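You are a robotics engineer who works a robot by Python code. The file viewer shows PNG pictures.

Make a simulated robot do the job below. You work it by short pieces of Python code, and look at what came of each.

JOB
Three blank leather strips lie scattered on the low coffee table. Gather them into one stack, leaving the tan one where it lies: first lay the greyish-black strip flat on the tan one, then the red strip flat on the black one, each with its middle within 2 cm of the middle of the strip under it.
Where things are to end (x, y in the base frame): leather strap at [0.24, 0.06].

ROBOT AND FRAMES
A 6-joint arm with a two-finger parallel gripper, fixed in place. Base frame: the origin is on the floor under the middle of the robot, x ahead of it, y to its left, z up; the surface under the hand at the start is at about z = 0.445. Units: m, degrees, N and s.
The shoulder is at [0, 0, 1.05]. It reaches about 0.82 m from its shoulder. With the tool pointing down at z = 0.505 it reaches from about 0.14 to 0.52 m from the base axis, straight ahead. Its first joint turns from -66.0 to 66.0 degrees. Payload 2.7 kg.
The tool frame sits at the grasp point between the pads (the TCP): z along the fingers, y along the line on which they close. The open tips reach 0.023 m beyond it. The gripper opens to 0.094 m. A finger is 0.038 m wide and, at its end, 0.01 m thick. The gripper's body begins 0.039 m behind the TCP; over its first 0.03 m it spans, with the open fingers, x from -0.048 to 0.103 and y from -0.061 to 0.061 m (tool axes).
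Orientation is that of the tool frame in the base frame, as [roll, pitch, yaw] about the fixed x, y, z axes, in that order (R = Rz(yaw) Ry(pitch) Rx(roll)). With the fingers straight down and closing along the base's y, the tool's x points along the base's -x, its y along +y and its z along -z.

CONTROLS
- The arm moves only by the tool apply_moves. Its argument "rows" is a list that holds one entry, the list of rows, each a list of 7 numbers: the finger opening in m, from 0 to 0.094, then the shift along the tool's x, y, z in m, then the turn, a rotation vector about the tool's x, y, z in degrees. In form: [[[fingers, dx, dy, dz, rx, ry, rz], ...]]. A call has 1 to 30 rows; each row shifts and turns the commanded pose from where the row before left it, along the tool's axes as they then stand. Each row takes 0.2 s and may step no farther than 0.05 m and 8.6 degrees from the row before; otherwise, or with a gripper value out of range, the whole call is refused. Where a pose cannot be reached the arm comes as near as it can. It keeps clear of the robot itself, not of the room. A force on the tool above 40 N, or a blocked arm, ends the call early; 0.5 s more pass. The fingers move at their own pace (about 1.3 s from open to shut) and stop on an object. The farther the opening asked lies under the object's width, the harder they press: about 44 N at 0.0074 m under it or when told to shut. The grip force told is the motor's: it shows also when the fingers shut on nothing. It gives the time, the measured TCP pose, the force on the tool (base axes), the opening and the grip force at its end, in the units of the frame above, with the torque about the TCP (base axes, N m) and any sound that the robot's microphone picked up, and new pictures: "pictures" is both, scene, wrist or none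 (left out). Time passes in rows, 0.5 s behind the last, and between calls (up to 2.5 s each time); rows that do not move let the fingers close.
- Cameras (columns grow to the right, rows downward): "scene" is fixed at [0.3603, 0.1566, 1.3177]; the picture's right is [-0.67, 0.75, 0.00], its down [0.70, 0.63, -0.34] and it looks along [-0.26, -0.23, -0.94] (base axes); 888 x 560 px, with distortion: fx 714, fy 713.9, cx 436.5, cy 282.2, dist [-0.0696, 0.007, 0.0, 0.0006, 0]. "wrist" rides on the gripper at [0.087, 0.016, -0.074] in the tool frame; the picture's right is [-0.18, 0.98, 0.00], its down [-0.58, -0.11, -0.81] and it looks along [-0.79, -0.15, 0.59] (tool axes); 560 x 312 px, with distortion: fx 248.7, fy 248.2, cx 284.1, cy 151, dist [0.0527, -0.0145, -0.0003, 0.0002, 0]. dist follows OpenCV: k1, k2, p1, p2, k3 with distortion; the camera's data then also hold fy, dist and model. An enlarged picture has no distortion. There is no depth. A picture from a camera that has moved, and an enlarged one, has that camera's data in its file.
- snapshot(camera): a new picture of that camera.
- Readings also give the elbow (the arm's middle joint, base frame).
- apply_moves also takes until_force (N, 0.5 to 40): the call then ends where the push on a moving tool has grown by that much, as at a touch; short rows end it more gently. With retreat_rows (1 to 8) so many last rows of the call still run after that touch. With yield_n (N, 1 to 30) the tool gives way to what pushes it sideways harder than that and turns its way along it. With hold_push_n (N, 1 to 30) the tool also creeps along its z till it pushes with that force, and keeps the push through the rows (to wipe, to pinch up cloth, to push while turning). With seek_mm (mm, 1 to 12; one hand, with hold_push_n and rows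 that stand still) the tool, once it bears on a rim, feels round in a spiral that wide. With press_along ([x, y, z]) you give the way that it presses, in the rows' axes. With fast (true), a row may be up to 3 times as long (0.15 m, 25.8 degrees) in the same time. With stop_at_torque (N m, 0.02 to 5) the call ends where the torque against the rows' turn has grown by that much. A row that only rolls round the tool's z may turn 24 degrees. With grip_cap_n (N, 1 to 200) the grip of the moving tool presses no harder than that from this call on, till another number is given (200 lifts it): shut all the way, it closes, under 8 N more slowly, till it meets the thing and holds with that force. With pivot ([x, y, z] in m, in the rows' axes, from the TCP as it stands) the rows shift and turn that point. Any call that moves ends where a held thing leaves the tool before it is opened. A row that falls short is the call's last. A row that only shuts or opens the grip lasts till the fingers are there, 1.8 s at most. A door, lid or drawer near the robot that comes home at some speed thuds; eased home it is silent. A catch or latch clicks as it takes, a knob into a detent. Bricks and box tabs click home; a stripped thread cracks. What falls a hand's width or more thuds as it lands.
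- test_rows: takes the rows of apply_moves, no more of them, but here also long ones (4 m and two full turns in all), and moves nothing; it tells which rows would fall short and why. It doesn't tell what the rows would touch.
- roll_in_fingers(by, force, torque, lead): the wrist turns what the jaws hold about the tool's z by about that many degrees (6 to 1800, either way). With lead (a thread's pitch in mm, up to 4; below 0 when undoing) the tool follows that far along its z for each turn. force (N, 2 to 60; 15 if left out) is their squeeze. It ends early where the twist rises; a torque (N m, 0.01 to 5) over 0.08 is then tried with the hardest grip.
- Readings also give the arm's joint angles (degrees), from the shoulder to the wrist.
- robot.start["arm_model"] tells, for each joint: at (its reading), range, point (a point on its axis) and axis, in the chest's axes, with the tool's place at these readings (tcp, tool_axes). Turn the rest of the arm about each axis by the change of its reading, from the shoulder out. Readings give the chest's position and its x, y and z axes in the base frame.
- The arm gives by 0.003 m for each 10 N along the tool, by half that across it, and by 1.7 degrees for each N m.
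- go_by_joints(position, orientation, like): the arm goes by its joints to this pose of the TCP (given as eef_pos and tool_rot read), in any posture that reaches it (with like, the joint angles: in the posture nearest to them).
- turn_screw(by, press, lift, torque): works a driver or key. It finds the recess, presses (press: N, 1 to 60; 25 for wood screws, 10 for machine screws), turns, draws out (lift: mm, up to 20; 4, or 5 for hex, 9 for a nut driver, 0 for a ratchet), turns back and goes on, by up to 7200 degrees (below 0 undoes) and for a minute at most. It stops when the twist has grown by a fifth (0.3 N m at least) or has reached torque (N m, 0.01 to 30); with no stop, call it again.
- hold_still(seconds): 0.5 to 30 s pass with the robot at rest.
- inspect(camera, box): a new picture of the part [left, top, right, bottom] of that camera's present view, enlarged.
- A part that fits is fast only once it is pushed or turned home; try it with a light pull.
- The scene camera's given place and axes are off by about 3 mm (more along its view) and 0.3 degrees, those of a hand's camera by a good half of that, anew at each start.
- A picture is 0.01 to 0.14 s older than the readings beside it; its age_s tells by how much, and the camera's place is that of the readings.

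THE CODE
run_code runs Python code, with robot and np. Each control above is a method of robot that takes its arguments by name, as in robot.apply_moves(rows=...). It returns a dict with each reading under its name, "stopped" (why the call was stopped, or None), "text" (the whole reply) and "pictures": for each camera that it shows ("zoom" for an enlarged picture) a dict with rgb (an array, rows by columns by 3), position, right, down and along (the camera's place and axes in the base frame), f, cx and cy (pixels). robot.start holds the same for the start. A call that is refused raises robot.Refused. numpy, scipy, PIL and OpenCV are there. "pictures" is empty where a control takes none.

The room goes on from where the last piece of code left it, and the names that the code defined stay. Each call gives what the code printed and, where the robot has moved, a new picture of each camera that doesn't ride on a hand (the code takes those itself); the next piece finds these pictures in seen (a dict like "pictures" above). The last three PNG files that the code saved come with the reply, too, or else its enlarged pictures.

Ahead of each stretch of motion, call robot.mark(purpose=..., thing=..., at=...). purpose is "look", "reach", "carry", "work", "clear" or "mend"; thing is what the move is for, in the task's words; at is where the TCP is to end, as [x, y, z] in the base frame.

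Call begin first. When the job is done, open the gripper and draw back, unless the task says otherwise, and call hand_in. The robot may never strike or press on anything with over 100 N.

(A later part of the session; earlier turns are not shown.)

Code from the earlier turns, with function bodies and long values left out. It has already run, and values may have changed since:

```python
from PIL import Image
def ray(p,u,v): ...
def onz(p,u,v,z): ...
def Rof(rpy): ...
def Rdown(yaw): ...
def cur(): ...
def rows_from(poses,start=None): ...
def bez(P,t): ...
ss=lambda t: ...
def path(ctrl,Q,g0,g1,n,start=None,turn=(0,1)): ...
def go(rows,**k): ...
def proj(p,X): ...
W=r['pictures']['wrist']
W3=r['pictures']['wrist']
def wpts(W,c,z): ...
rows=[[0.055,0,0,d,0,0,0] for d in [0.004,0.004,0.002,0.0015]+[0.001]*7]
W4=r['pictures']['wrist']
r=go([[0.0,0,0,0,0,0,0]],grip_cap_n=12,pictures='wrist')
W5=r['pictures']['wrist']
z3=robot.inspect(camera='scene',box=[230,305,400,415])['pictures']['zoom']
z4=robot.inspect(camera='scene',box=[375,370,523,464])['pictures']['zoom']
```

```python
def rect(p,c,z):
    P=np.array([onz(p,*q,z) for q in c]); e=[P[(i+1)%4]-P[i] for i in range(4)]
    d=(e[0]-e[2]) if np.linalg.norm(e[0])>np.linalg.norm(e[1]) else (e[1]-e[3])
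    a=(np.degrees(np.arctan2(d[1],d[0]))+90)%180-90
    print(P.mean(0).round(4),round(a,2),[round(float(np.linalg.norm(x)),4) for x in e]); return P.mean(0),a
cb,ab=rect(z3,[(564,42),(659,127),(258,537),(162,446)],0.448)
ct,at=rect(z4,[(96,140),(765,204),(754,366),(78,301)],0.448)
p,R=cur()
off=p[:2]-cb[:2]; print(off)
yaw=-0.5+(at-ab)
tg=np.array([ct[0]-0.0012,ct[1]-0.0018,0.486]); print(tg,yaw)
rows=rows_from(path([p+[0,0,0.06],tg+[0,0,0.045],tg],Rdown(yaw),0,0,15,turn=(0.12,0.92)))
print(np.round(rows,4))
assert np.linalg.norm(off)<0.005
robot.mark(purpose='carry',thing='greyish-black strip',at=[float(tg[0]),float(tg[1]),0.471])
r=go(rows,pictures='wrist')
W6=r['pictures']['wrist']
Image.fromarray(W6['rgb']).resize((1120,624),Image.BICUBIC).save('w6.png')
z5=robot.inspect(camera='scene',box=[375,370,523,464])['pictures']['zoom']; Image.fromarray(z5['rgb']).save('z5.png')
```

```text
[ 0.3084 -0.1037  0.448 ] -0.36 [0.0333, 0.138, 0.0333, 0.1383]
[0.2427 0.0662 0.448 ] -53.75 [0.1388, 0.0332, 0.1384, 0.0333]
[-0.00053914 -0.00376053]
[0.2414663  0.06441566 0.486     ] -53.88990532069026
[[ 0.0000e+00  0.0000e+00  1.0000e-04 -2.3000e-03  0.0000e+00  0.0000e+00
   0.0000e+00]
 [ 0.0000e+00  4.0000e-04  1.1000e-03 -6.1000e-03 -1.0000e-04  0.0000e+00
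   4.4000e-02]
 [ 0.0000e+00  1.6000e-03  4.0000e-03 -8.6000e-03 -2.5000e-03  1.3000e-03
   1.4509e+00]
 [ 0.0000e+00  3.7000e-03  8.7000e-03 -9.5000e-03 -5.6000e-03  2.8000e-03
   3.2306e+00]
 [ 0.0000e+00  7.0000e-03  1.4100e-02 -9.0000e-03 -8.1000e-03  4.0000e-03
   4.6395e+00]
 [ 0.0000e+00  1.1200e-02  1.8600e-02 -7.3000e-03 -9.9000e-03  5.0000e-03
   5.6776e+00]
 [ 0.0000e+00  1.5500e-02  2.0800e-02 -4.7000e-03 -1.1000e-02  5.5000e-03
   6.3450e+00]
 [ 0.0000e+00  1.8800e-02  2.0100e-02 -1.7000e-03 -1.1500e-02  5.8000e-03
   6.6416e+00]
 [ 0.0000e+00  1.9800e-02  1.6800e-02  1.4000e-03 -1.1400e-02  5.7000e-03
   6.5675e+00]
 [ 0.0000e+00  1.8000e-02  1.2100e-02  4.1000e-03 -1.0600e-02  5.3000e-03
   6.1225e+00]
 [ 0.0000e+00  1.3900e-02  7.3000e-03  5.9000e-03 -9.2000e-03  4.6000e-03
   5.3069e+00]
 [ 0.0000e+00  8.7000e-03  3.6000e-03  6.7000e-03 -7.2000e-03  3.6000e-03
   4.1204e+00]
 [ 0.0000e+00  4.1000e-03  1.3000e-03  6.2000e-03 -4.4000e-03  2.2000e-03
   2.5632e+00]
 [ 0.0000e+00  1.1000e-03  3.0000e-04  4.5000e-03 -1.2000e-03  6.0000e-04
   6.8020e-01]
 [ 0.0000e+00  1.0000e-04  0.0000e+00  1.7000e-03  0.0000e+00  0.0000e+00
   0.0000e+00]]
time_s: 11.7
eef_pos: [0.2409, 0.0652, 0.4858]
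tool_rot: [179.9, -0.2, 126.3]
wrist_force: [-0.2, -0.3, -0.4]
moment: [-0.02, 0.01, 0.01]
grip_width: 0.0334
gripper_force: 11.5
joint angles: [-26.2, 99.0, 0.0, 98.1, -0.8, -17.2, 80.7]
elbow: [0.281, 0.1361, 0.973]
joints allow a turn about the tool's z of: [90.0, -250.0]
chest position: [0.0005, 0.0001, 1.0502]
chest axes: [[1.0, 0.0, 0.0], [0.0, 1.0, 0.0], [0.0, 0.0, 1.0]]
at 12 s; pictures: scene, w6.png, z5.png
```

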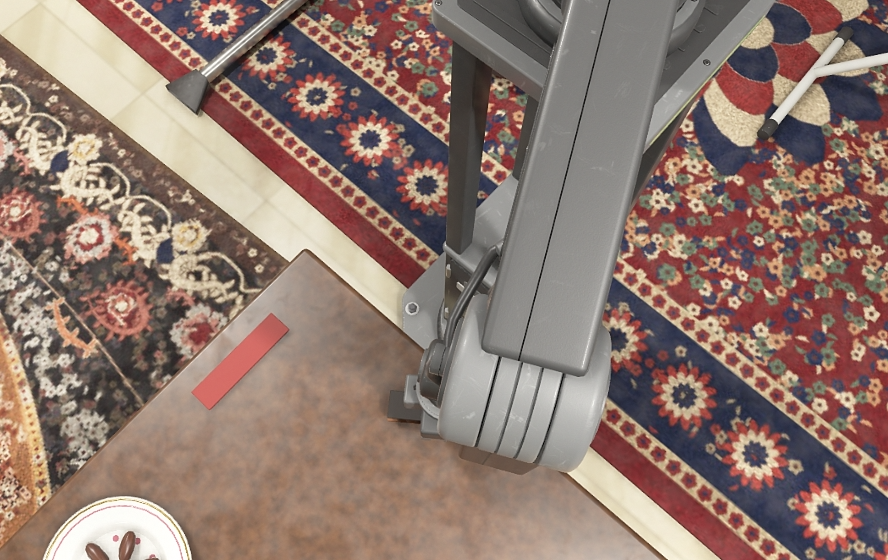

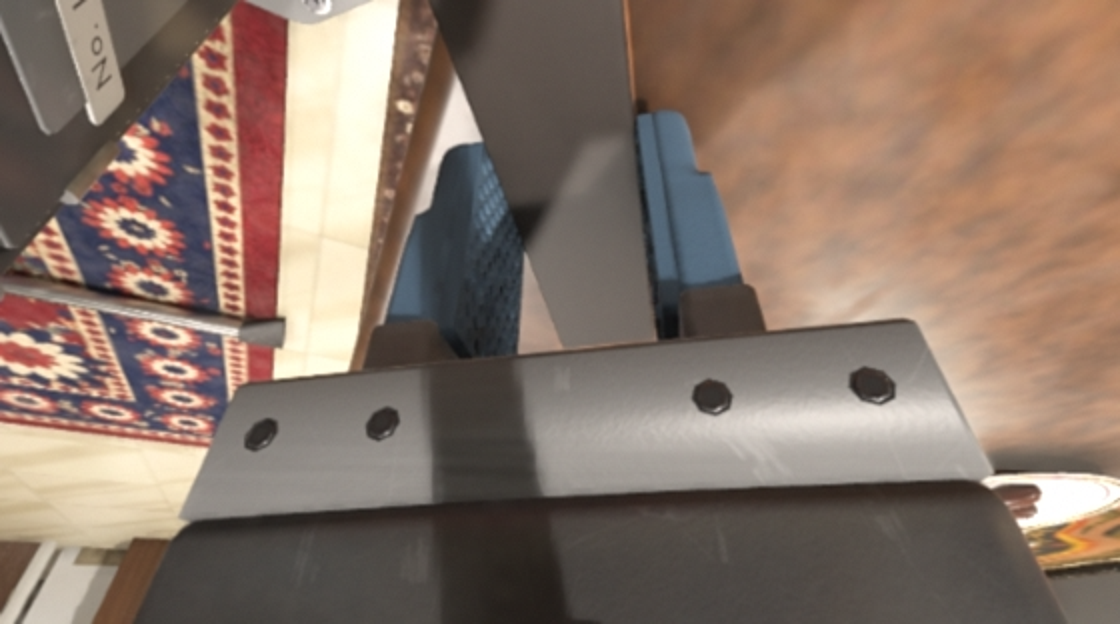

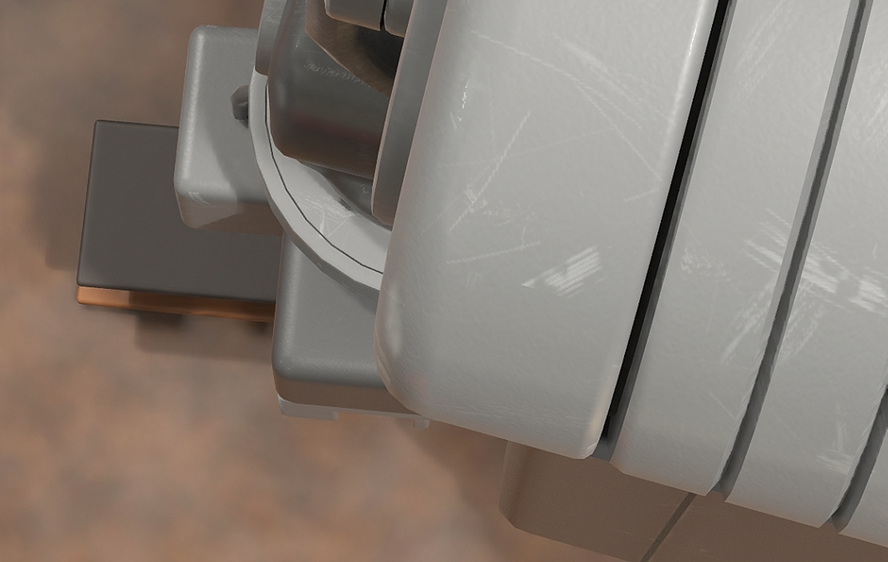

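```python
B=np.array([onz(z5,*q,0.448+0.0183) for q in [(95,120),(77,285)]]); Tn=np.array([onz(z5,*q,0.448) for q in [(96,140),(78,301)]])
print(B.round(4),Tn.round(4),(Tn-B).mean(0).round(4))
p,R=cur()
print(R.inv().apply(wpts(W6,[(628,0),(636,100)],0.448)-p).round(4), R.inv().apply(wpts(W6,[(622,0),(632,100),(430,0)],0.4663)-p).round(4))
z6=robot.inspect(camera='scene',box=[150,303,335,420])['pictures']['zoom']; Image.fromarray(z6['rgb']).save('z6.png')
```

```text
[[0.2693 0.0008 0.4663]
 [0.2961 0.0208 0.4663]] [[2.703e-01 4.000e-04 4.480e-01]
 [2.970e-01 2.030e-02 4.480e-01]] [ 0.0009 -0.0004 -0.0183]
[[0.0389 0.0213 0.038 ]
 [0.0164 0.0213 0.0379]] [[ 0.047   0.0197  0.0197]
 [ 0.0282  0.0199  0.0196]
 [ 0.053  -0.0128  0.0197]]
at 12 s; pictures: z6.png
```

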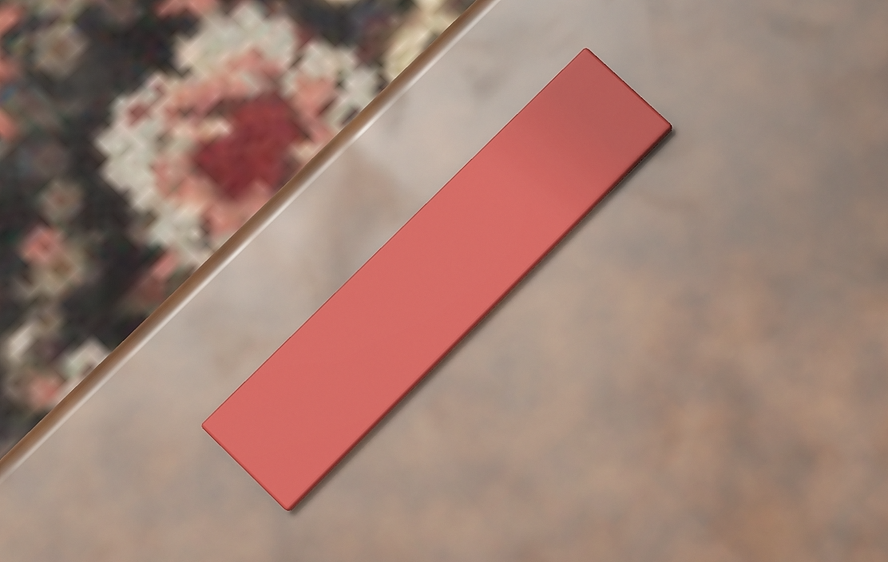

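```python
cr,ar=rect(z6,[(586,47),(672,126),(289,510),(202,426)],0.448)
p,R=cur()
d=R.inv().apply([0.0012,-0.0001,0])
rows=[[0,d[0]/2,d[1]/2,0.004,0,0,0]]*2+[[0,0,0,x,0,0,0] for x in [0.0025,0.0015]+[0.001]*6]
r=go(rows,until_force=2.5,pictures='wrist')
W7=r['pictures']['wrist']
Image.fromarray(W7['rgb']).resize((1120,624),Image.BICUBIC).save('w7.png')
z7=robot.inspect(camera='scene',box=[375,370,523,464])['pictures']['zoom']; Image.fromarray(z7['rgb']).save('z7.png')
```

```text
[ 0.3651 -0.1679  0.448 ] 0.11 [0.0335, 0.1383, 0.0333, 0.1387]
time_s: 14.1
eef_pos: [0.2428, 0.0631, 0.4712]
tool_rot: [179.9, -0.2, 126.5]
wrist_force: [0.1, -0.5, 0.7]
moment: [-0.03, 0.0, -0.01]
grip_width: 0.0334
gripper_force: 11.3
joint angles: [-25.7, 101.5, 0.0, 94.7, -0.9, -16.3, 80.2]
elbow: [0.2754, 0.1359, 0.9594]
joints allow a turn about the tool's z of: [90.0, -250.0]
chest position: [0.0005, 0.0001, 1.0502]
chest axes: [[1.0, 0.0, 0.0], [0.0, 1.0, 0.0], [0.0, 0.0, 1.0]]
stopped in row 9: the force on the tool changed by as much as was asked; the commanded pose now lies on the row's line, as far along as the tool got
at 14 s; pictures: scene, w7.png, z7.png
```

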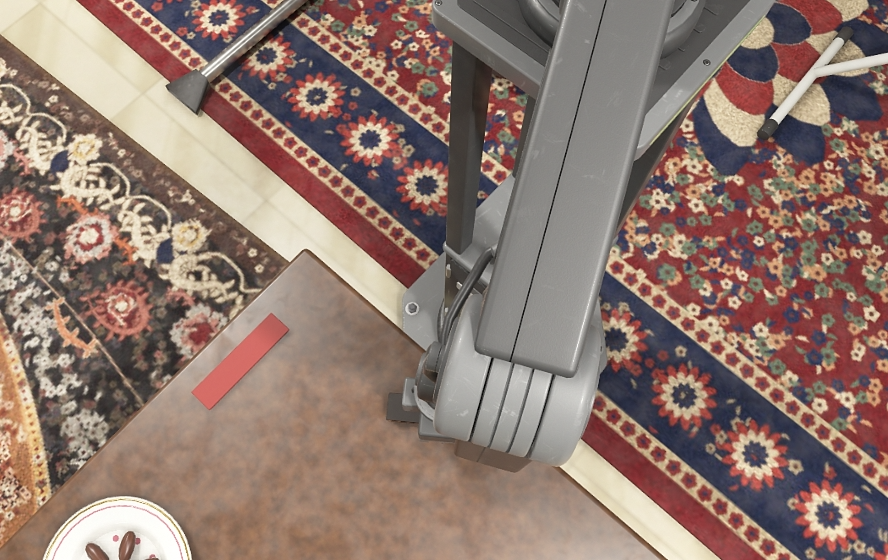

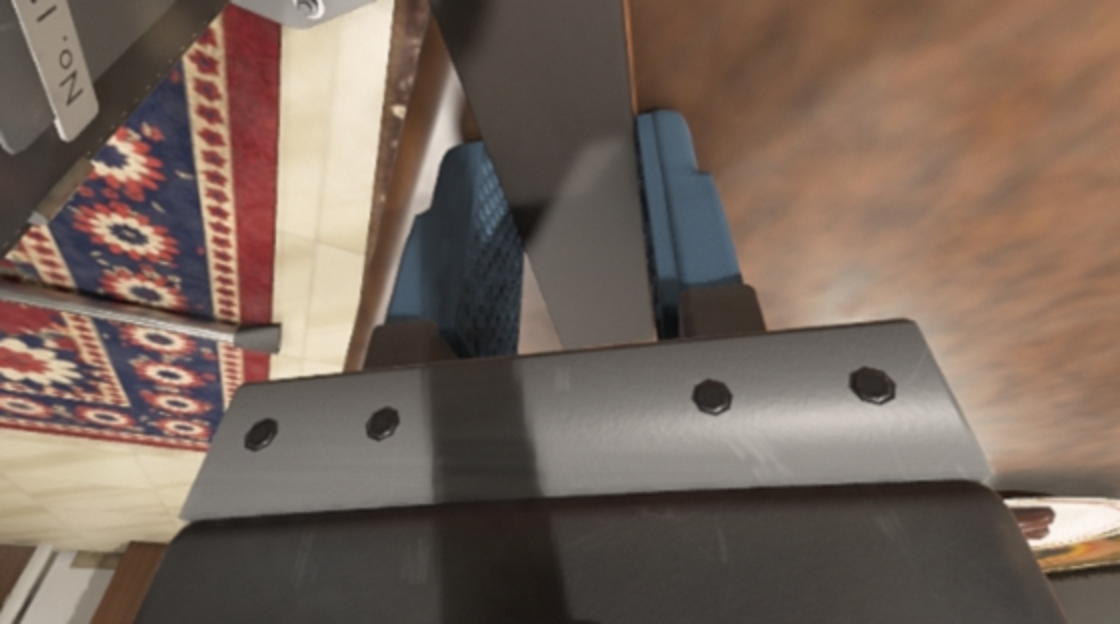

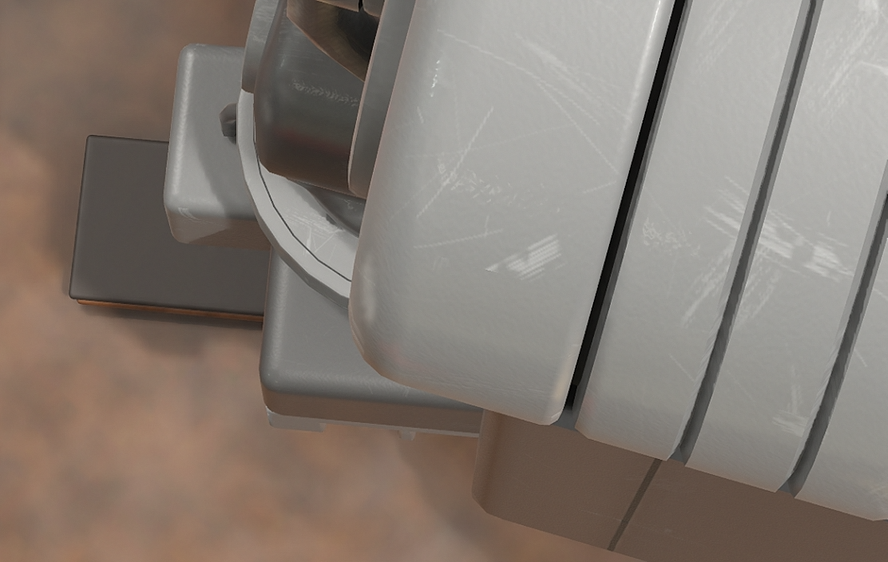

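```python
p,R=cur()
robot.mark(purpose='clear',thing='greyish-black strip',at=[float(p[0]),float(p[1]),float(p[2])])
r=go([[0.055,0,0,0,0,0,0]])
assert r['grip_width']>0.048
p,R=cur()
tg=np.array([0.3648,-0.1722,0.484])
robot.mark(purpose='reach',thing='red strip',at=[0.3648,-0.1722,0.4675])
rows=rows_from(path([p+[0,0,0.07],tg+[0,0,0.05],tg],Rdown(0),0.055,0.055,15,turn=(0.15,0.92)))
print(np.abs(rows).max(0))
r=go(rows,pictures='wrist')
W8=r['pictures']['wrist']
Image.fromarray(W8['rgb']).resize((1120,624),Image.BICUBIC).save('w8.png')
z8=robot.inspect(camera='scene',box=[375,370,523,464])['pictures']['zoom']; Image.fromarray(z8['rgb']).save('z8.png')
z9=robot.inspect(camera='scene',box=[150,303,335,420])['pictures']['zoom']; Image.fromarray(z9['rgb']).save('z9.png')
```

```text
time_s: 14.8
eef_pos: [0.2428, 0.0631, 0.4712]
tool_rot: [179.9, -0.2, 126.5]
wrist_force: [0.7, 0.0, 0.7]
mean force: [0.33, 0.17, -0.23]
moment: [-0.01, 0.0, 0.0]
grip_width: 0.055
gripper_force: 0.0
joint angles: [-25.7, 101.5, 0.0, 94.7, -0.9, -16.3, 80.2]
elbow: [0.2754, 0.1359, 0.9594]
joints allow a turn about the tool's z of: [90.0, -250.0]
chest position: [0.0005, 0.0001, 1.0502]
chest axes: [[1.0, 0.0, 0.0], [0.0, 1.0, 0.0], [0.0, 0.0, 1.0]]
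[0.055      0.03467228 0.02177676 0.01057175 0.02393225 0.01782878
 6.88369904]
time_s: 18.1
eef_pos: [0.3637, -0.1711, 0.4842]
tool_rot: [-179.8, 0.2, 179.5]
wrist_force: [0.0, -0.7, -0.2]
moment: [0.01, -0.01, -0.02]
grip_width: 0.055
gripper_force: 0.0
joint angles: [18.3, 100.3, 0.0, 68.8, -0.6, 10.7, -17.2]
elbow: [0.2973, -0.0971, 0.9647]
joints allow a turn about the tool's z of: [190.0, -150.0]
chest position: [0.0005, 0.0001, 1.0502]
chest axes: [[1.0, 0.0, 0.0], [0.0, 1.0, 0.0], [0.0, 0.0, 1.0]]
at 18 s; pictures: scene, w8.png, z8.png, z9.png
```

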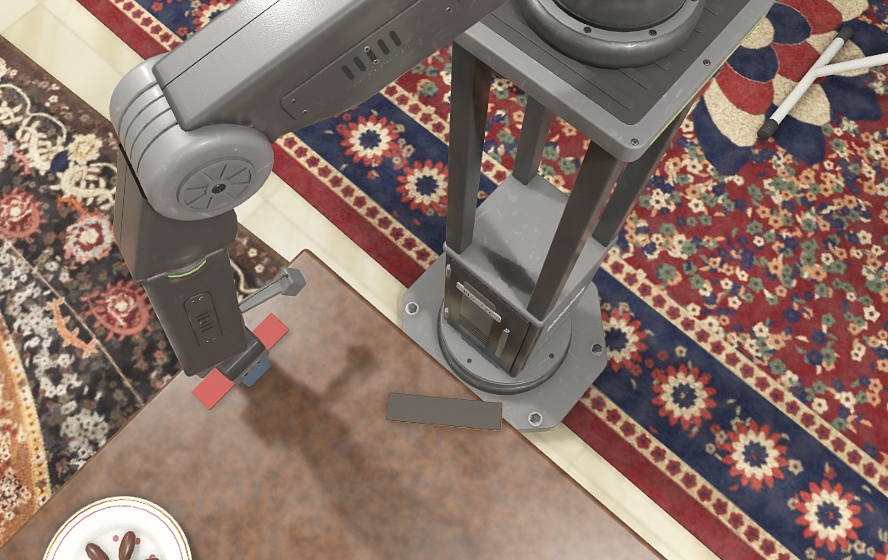

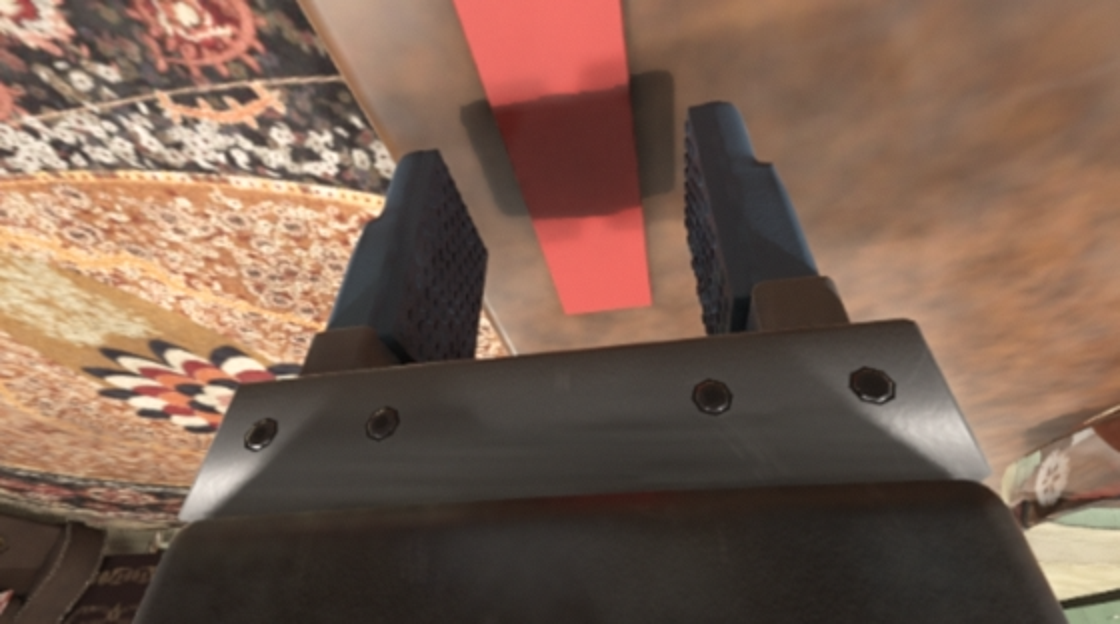

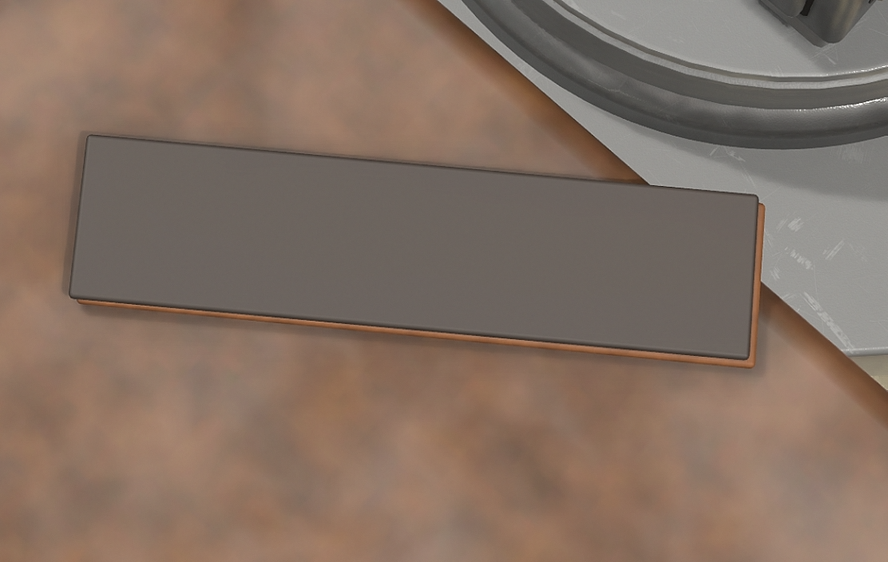

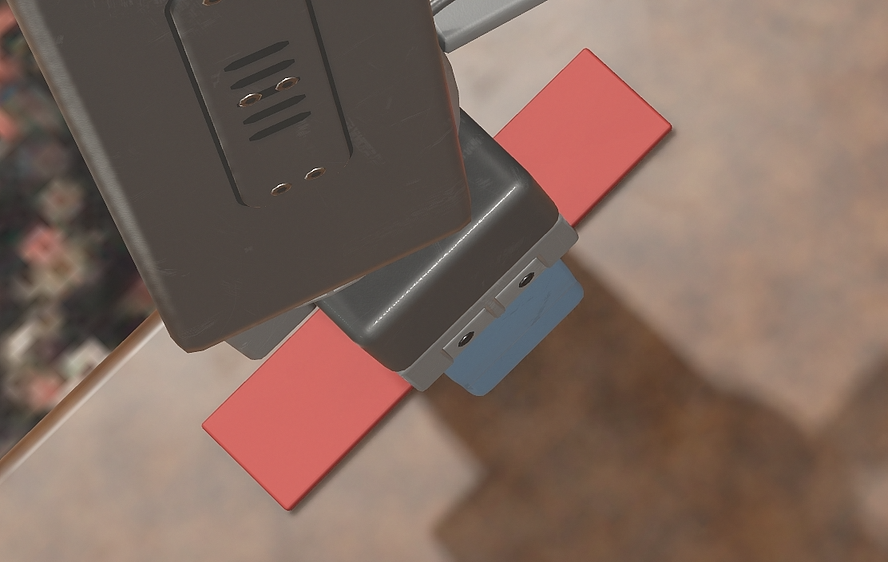

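```python
cb2,ab2=rect(z8,[(87,135),(759,195),(748,358),(69,297)],0.4517)
rows=[[0.055,0,0,d,0,0,rz] for d,rz in zip([0.0045,0.0045,0.003,0.0017]+[0.001]*7,[-0.25,-0.2]+[0]*9)]
r=go(rows,until_force=3,pictures='wrist')
Image.fromarray(r['pictures']['wrist']['rgb']).resize((1120,624),Image.BICUBIC).save('w9.png')
im=r['pictures']['wrist']['rgb'].astype(int)
m=(im[15,:,0]-im[15,:,1]>70); xs=np.where(m)[0]; print(xs.min(),xs.max())
if r['stopped'] and r['eef_pos'][2]<0.469 and abs((xs.min()+xs.max())/2-267)<15:
    r=go([[0.0,0,0,0,0,0,0]],grip_cap_n=12,pictures='wrist')
    Image.fromarray(r['pictures']['wrist']['rgb']).resize((1120,624),Image.BICUBIC).save('w10.png')
z10=robot.inspect(camera='scene',box=[150,303,335,420])['pictures']['zoom']; Image.fromarray(z10['rgb']).save('z10.png')
```

```text
[0.2432 0.0646 0.4517] -53.39 [0.1388, 0.0333, 0.1384, 0.0334]
time_s: 20.5
eef_pos: [0.3631, -0.1722, 0.4683]
tool_rot: [-179.9, 0.2, 179.8]
wrist_force: [0.2, -0.7, -0.7]
moment: [-0.01, -0.01, 0.0]
grip_width: 0.055
gripper_force: 0.0
joint angles: [18.2, 103.6, 0.0, 64.5, -0.4, 11.7, -17.8]
elbow: [0.2883, -0.0944, 0.9479]
joints allow a turn about the tool's z of: [190.0, -150.0]
chest position: [0.0005, 0.0001, 1.0502]
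chest axes: [[1.0, 0.0, 0.0], [0.0, 1.0, 0.0], [0.0, 0.0, 1.0]]
stopped in row 9: the force on the tool changed by as much as was asked; the commanded pose now lies on the row's line, as far along as the tool got
95 310
at 21 s; pictures: scene, w9.png, z10.png
```

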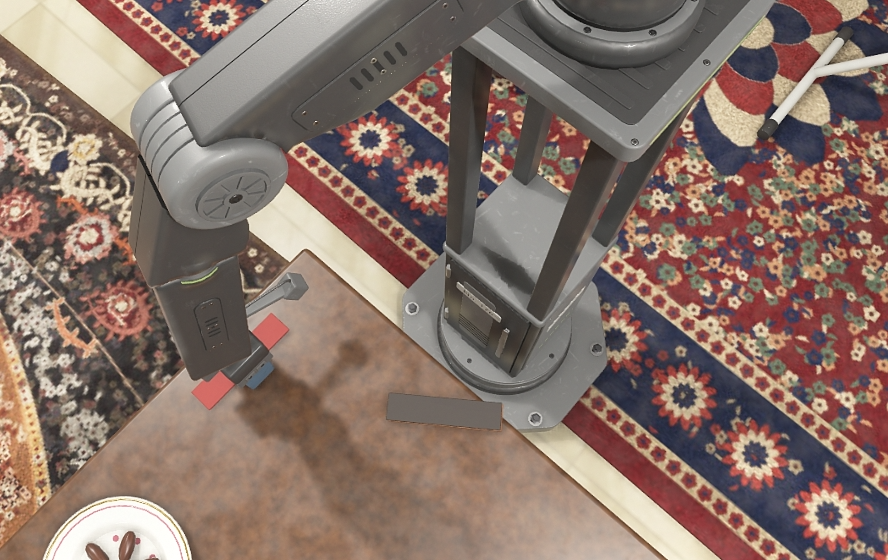

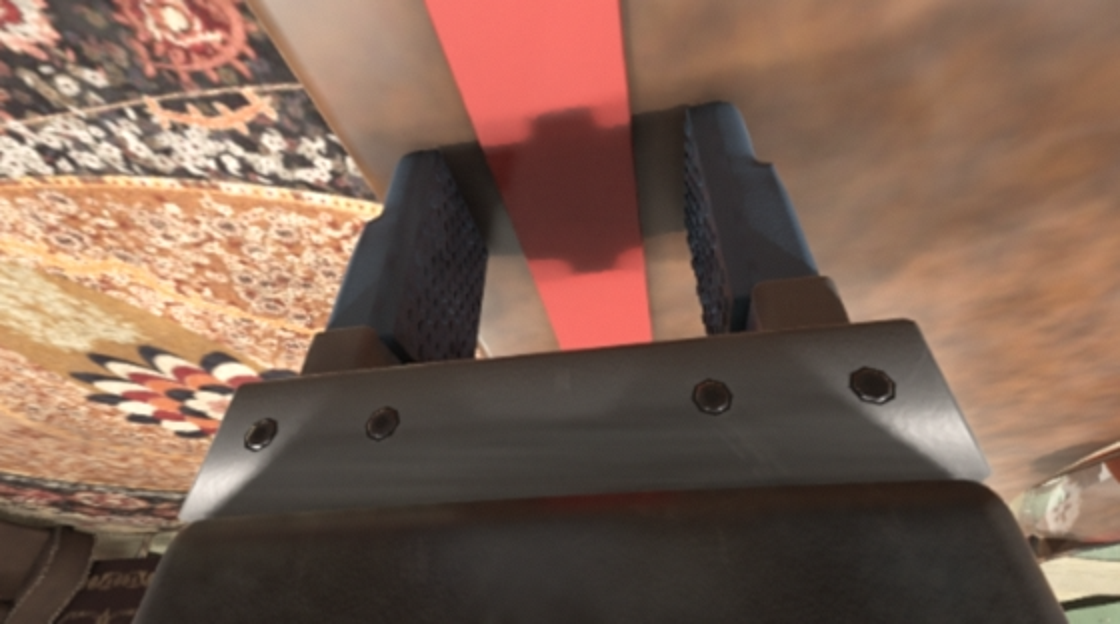

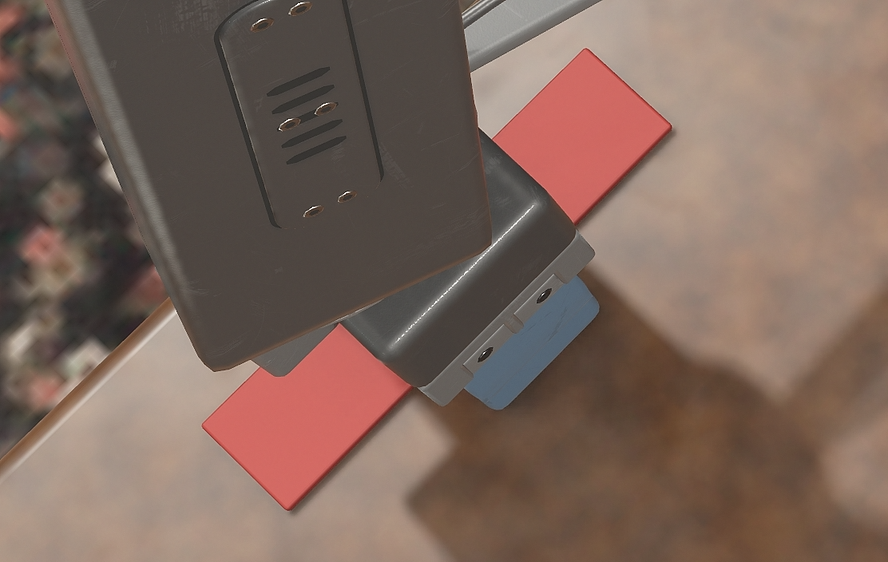

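```python
r=go([[0.0,0,0,0,0,0,0]],grip_cap_n=12,pictures='wrist')
Image.fromarray(r['pictures']['wrist']['rgb']).resize((1120,624),Image.BICUBIC).save('w10.png')
z10=robot.inspect(camera='scene',box=[150,303,335,420])['pictures']['zoom']; Image.fromarray(z10['rgb']).save('z10.png')
```

```text
time_s: 22.5
eef_pos: [0.3631, -0.1722, 0.4684]
tool_rot: [-179.9, 0.2, 179.8]
wrist_force: [0.0, 0.4, -0.1]
mean force: [0.13, -0.06, 0.19]
moment: [0.01, 0.03, -0.02]
grip_width: 0.0333
gripper_force: 9.1
joint angles: [18.2, 103.6, 0.0, 64.5, -0.4, 11.7, -17.8]
elbow: [0.2883, -0.0944, 0.9479]
joints allow a turn about the tool's z of: [190.0, -150.0]
chest position: [0.0005, 0.0001, 1.0502]
chest axes: [[1.0, 0.0, 0.0], [0.0, 1.0, 0.0], [0.0, 0.0, 1.0]]
at 23 s; pictures: scene, w10.png, z10.png
```

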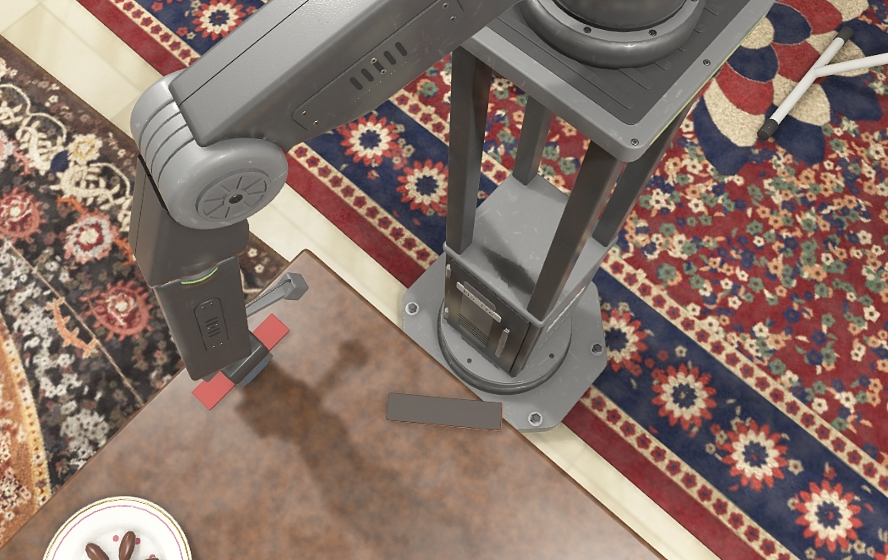

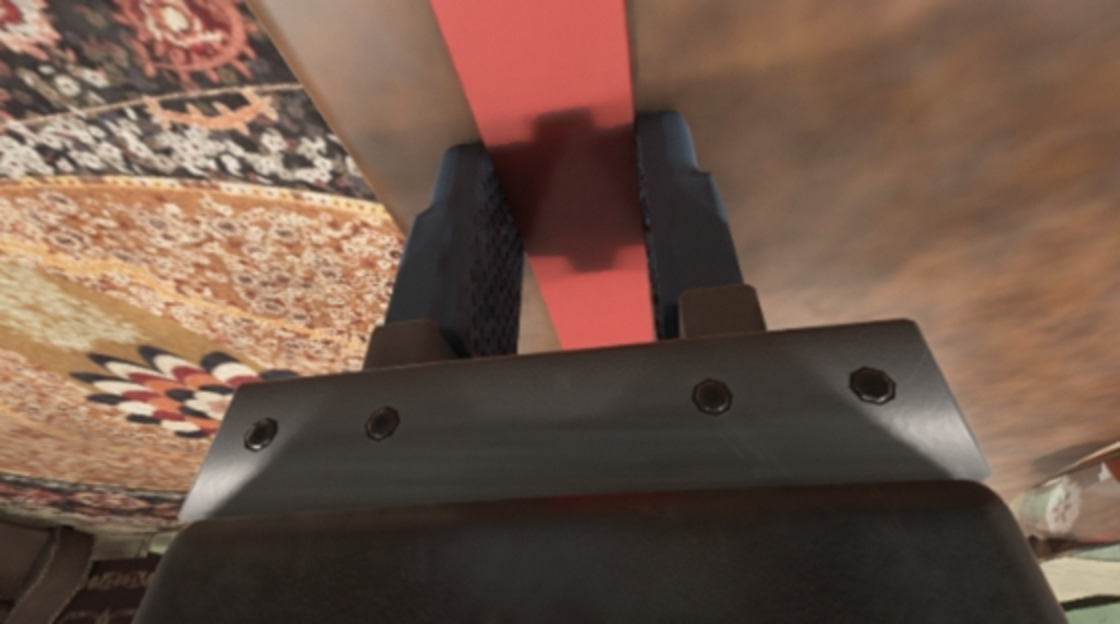

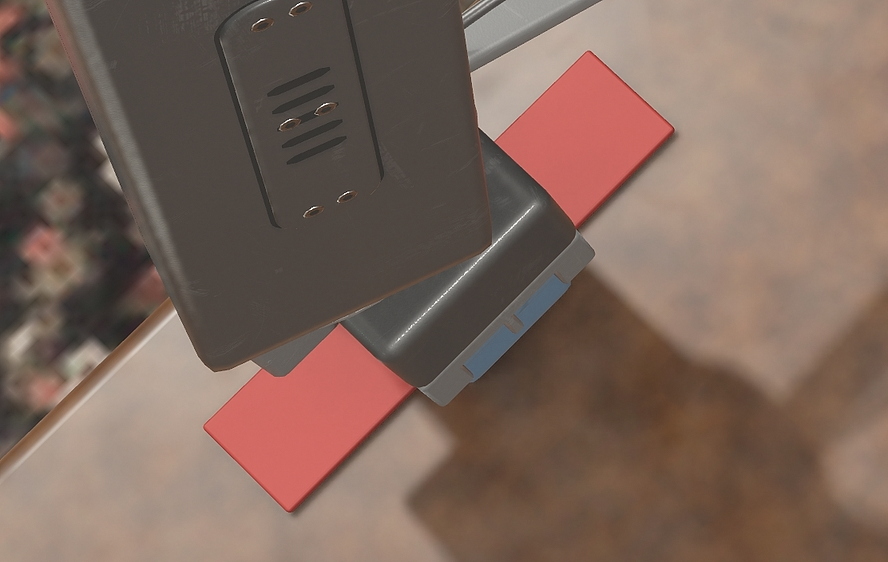

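```python
cr2,ar2=rect(z10,[(589,50),(675,130),(290,512),(203,427)],0.448)
p,R=cur()
tg=np.array([0.2413,0.0652,0.489])
rows=rows_from(path([p+[0,0,0.065],tg+[0,0,0.05],tg],Rdown(-53.7),0,0,17,turn=(0.12,0.92)))
print(np.abs(rows).max(0))
robot.mark(purpose='carry',thing='red strip',at=[float(tg[0]),float(tg[1]),0.475])
r=go(rows,pictures='wrist')
W11=r['pictures']['wrist']
Image.fromarray(W11['rgb']).resize((1120,624),Image.BICUBIC).save('w11.png')
z11=robot.inspect(camera='scene',box=[375,370,523,464])['pictures']['zoom']; Image.fromarray(z11['rgb']).save('z11.png')
```

```text
[ 0.3652 -0.167   0.448 ] -0.23 [0.0337, 0.1382, 0.0335, 0.1387]
[0.00000000e+00 2.75694965e-02 2.43843649e-02 9.18586453e-03
 8.22294563e-05 2.54715861e-02 5.87532235e+00]
time_s: 26.2
eef_pos: [0.2399, 0.0649, 0.4879]
tool_rot: [179.8, -0.1, 126.8]
wrist_force: [0.3, 0.4, 0.5]
moment: [-0.02, -0.03, -0.01]
grip_width: 0.0333
gripper_force: 9.4
joint angles: [-26.5, 98.6, 0.0, 98.8, 0.0, -17.6, 79.7]
elbow: [0.2761, 0.1348, 0.9755]
joints allow a turn about the tool's z of: [90.0, -250.0]
chest position: [0.0005, 0.0001, 1.0502]
chest axes: [[1.0, 0.0, 0.0], [0.0, 1.0, 0.0], [0.0, 0.0, 1.0]]
at 26 s; pictures: scene, w11.png, z11.png
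```

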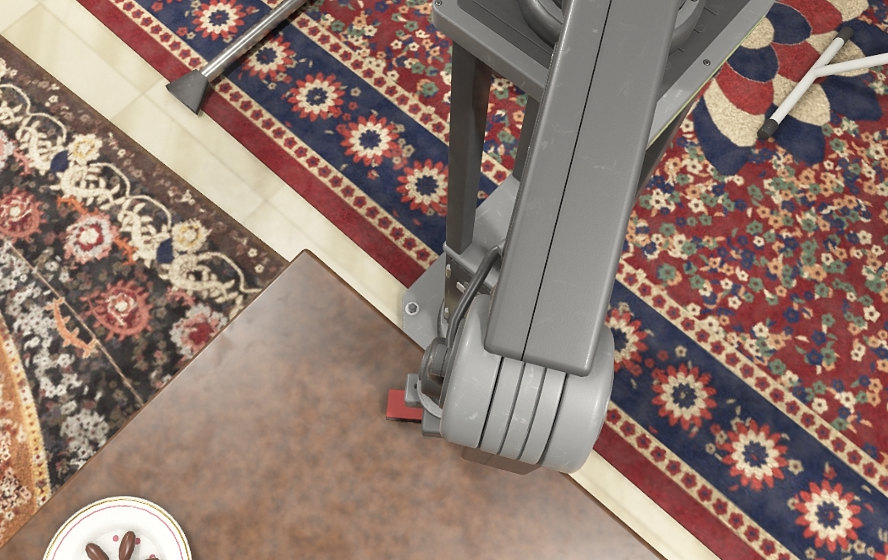

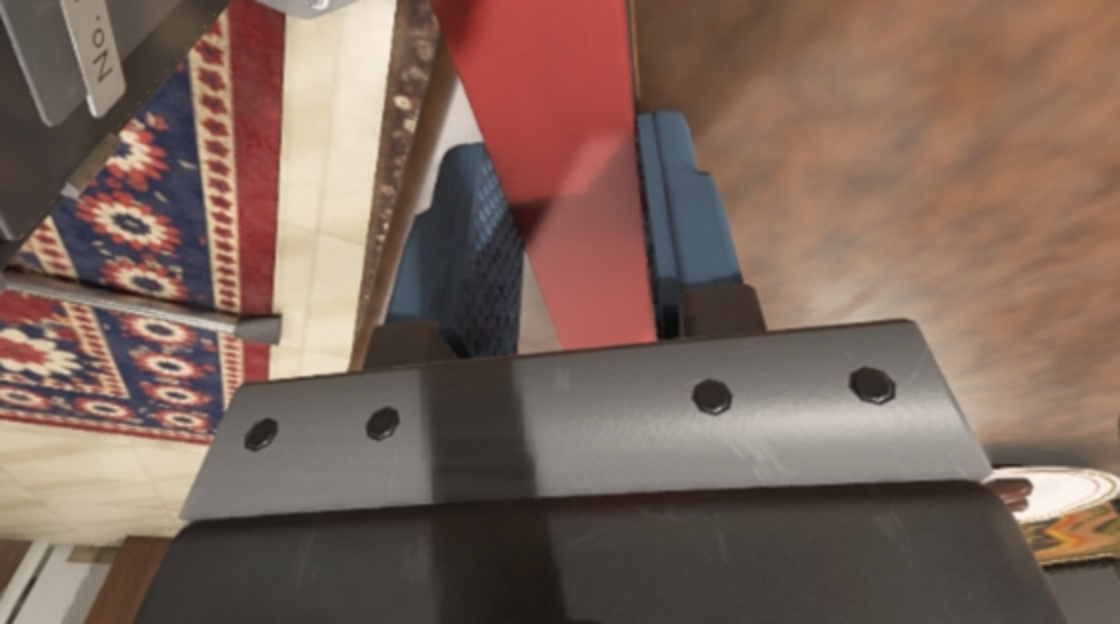

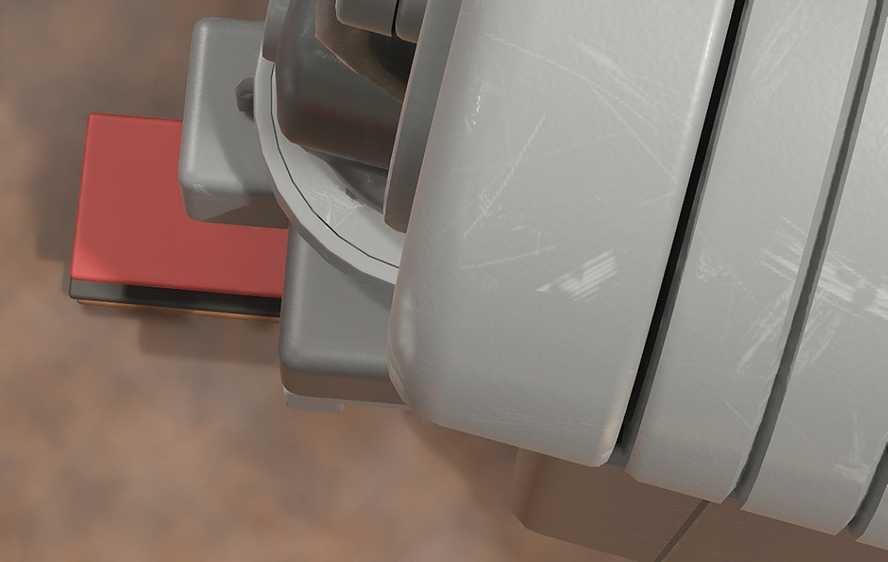

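```python
Rd=np.array([onz(z11,*q,0.448+0.0198) for q in [(90,113),(72,279)]]); Bk=np.array([onz(z11,*q,0.4517) for q in [(87,135),(69,297)]])
print((Bk-Rd).mean(0).round(4))
p,R=cur()
d=R.inv().apply([0.0013,0.0008,0])
rows=[[0,d[0]/2,d[1]/2,0.004,0,0,0.15]]*2+[[0,0,0,x,0,0,0] for x in [0.002]+[0.001]*7]
r=go(rows,until_force=2.5,pictures='wrist')
Image.fromarray(r['pictures']['wrist']['rgb']).resize((1120,624),Image.BICUBIC).save('w12.png')
z12=robot.inspect(camera='scene',box=[375,370,523,464])['pictures']['zoom']; Image.fromarray(z12['rgb']).save('z12.png')
```

```text
[ 0.0019 -0.0004 -0.0161]
time_s: 28.6
eef_pos: [0.2412, 0.0653, 0.4732]
tool_rot: [179.8, 0.1, 126.3]
wrist_force: [-0.8, 0.3, 0.0]
moment: [-0.01, 0.0, -0.02]
grip_width: 0.0333
gripper_force: 9.4
joint angles: [-26.5, 101.1, 0.0, 95.4, 0.1, -16.7, 80.1]
elbow: [0.2751, 0.1343, 0.9595]
joints allow a turn about the tool's z of: [90.0, -250.0]
chest position: [0.0005, 0.0001, 1.0502]
chest axes: [[1.0, 0.0, 0.0], [0.0, 1.0, 0.0], [0.0, 0.0, 1.0]]
stopped in row 9: the force on the tool changed by as much as was asked; the commanded pose now lies on the row's line, as far along as the tool got
at 29 s; pictures: scene, w12.png, z12.png
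```

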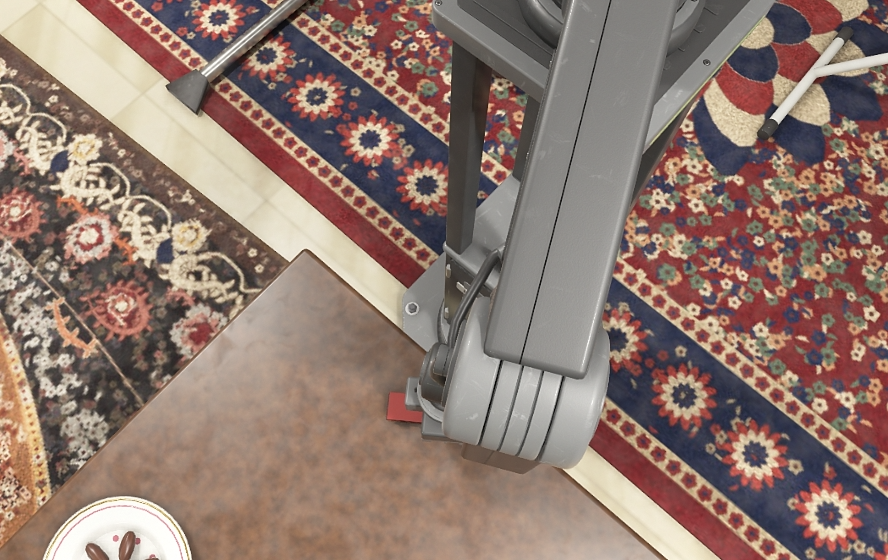

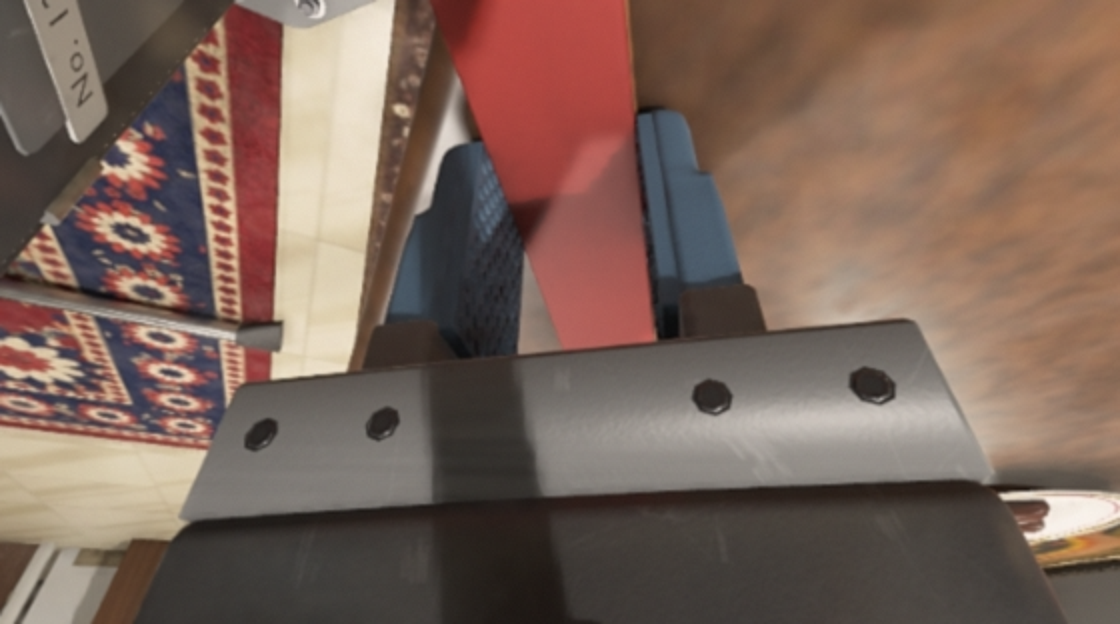

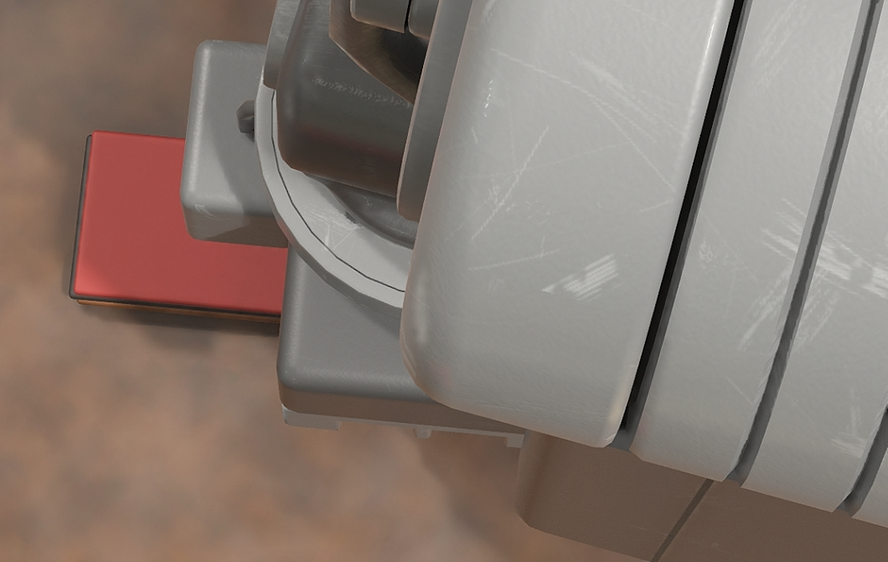

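```python
tg=np.array([0.32,-0.06,0.60])
robot.mark(purpose='clear',thing='red strip',at=tg.tolist())
r=go([[0.055,0,0,0,0,0,0]])
assert r['grip_width']>0.048
p,R=cur()
rows=rows_from(path([p+[0,0,0.07],p+[0.01,-0.015,0.12],tg],Rdown(-25),0.055,0.094,11,turn=(0.2,1)))
print(np.abs(rows).max(0))
r=go(rows)
z13=robot.inspect(camera='scene',box=[375,370,523,464])['pictures']['zoom']; Image.fromarray(z13['rgb']).save('z13.png')
```

```text
time_s: 29.4
eef_pos: [0.2412, 0.0653, 0.4732]
tool_rot: [179.8, 0.1, 126.3]
wrist_force: [1.0, -0.3, 0.9]
mean force: [-0.2, -0.22, -0.25]
moment: [-0.01, -0.03, 0.0]
grip_width: 0.0553
gripper_force: 0.1
joint angles: [-26.5, 101.1, 0.0, 95.4, 0.1, -16.7, 80.1]
elbow: [0.2751, 0.1343, 0.9595]
joints allow a turn about the tool's z of: [90.0, -250.0]
chest position: [0.0005, 0.0001, 1.0502]
chest axes: [[1.0, 0.0, 0.0], [0.0, 1.0, 0.0], [0.0, 0.0, 1.0]]
[0.094      0.02701929 0.01239506 0.02085568 0.02896566 0.02510414
 4.86842538]
time_s: 32.1
eef_pos: [0.3204, -0.0583, 0.6017]
tool_rot: [-179.9, -0.2, 155.0]
wrist_force: [-0.5, 0.7, -0.1]
moment: [-0.03, -0.01, 0.0]
grip_width: 0.0917
gripper_force: 0.0
joint angles: [1.8, 77.0, 0.0, 106.9, 0.1, -3.8, 23.2]
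elbow: [0.3186, -0.0103, 1.0955]
joints allow a turn about the tool's z of: [180.0, -200.0]
chest position: [0.0005, 0.0001, 1.0502]
chest axes: [[1.0, 0.0, 0.0], [0.0, 1.0, 0.0], [0.0, 0.0, 1.0]]
at 32 s; pictures: scene, z13.png
```

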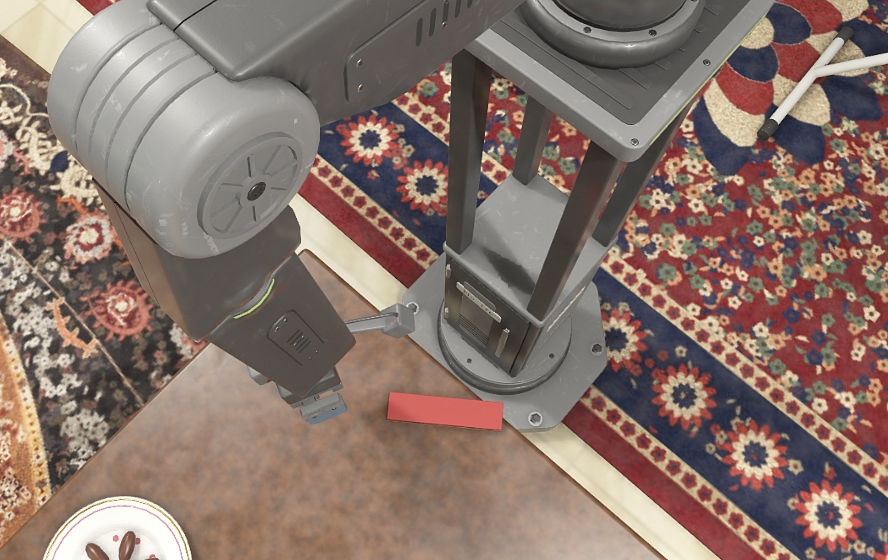

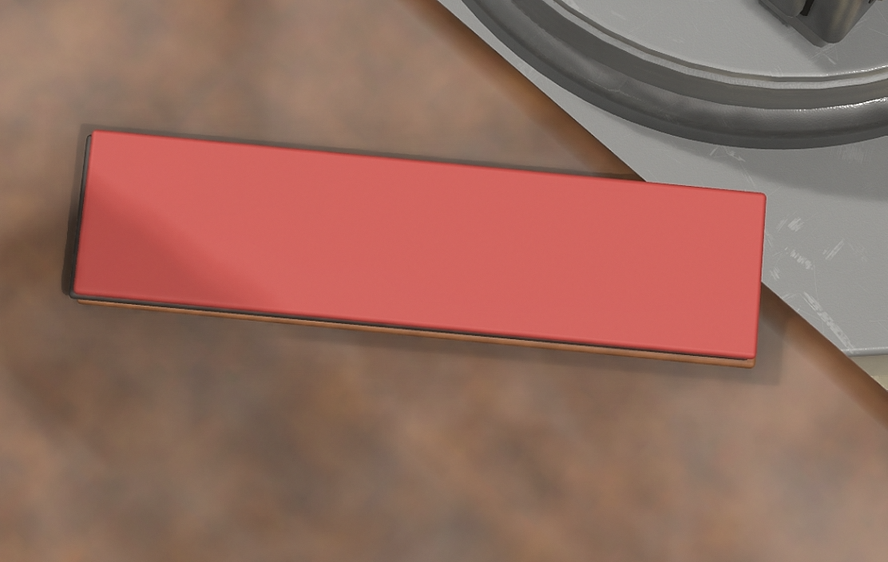

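```python
c3,a3=rect(z13,[(93,130),(767,193),(755,358),(75,293)],0.4545)
print('black-tan',np.linalg.norm((cb2-ct)[:2]),'red-black',np.linalg.norm((c3-cb2)[:2]))
```

```text
[0.2422 0.0655 0.4545] -53.67 [0.1388, 0.0336, 0.1383, 0.0335]
black-tan 0.0017113780878697644 red-black 0.0013409477013419662
at 32 s; pictures: none, as the robot has not moved
```

Request:
hand_in()

```text
Handed in.
```

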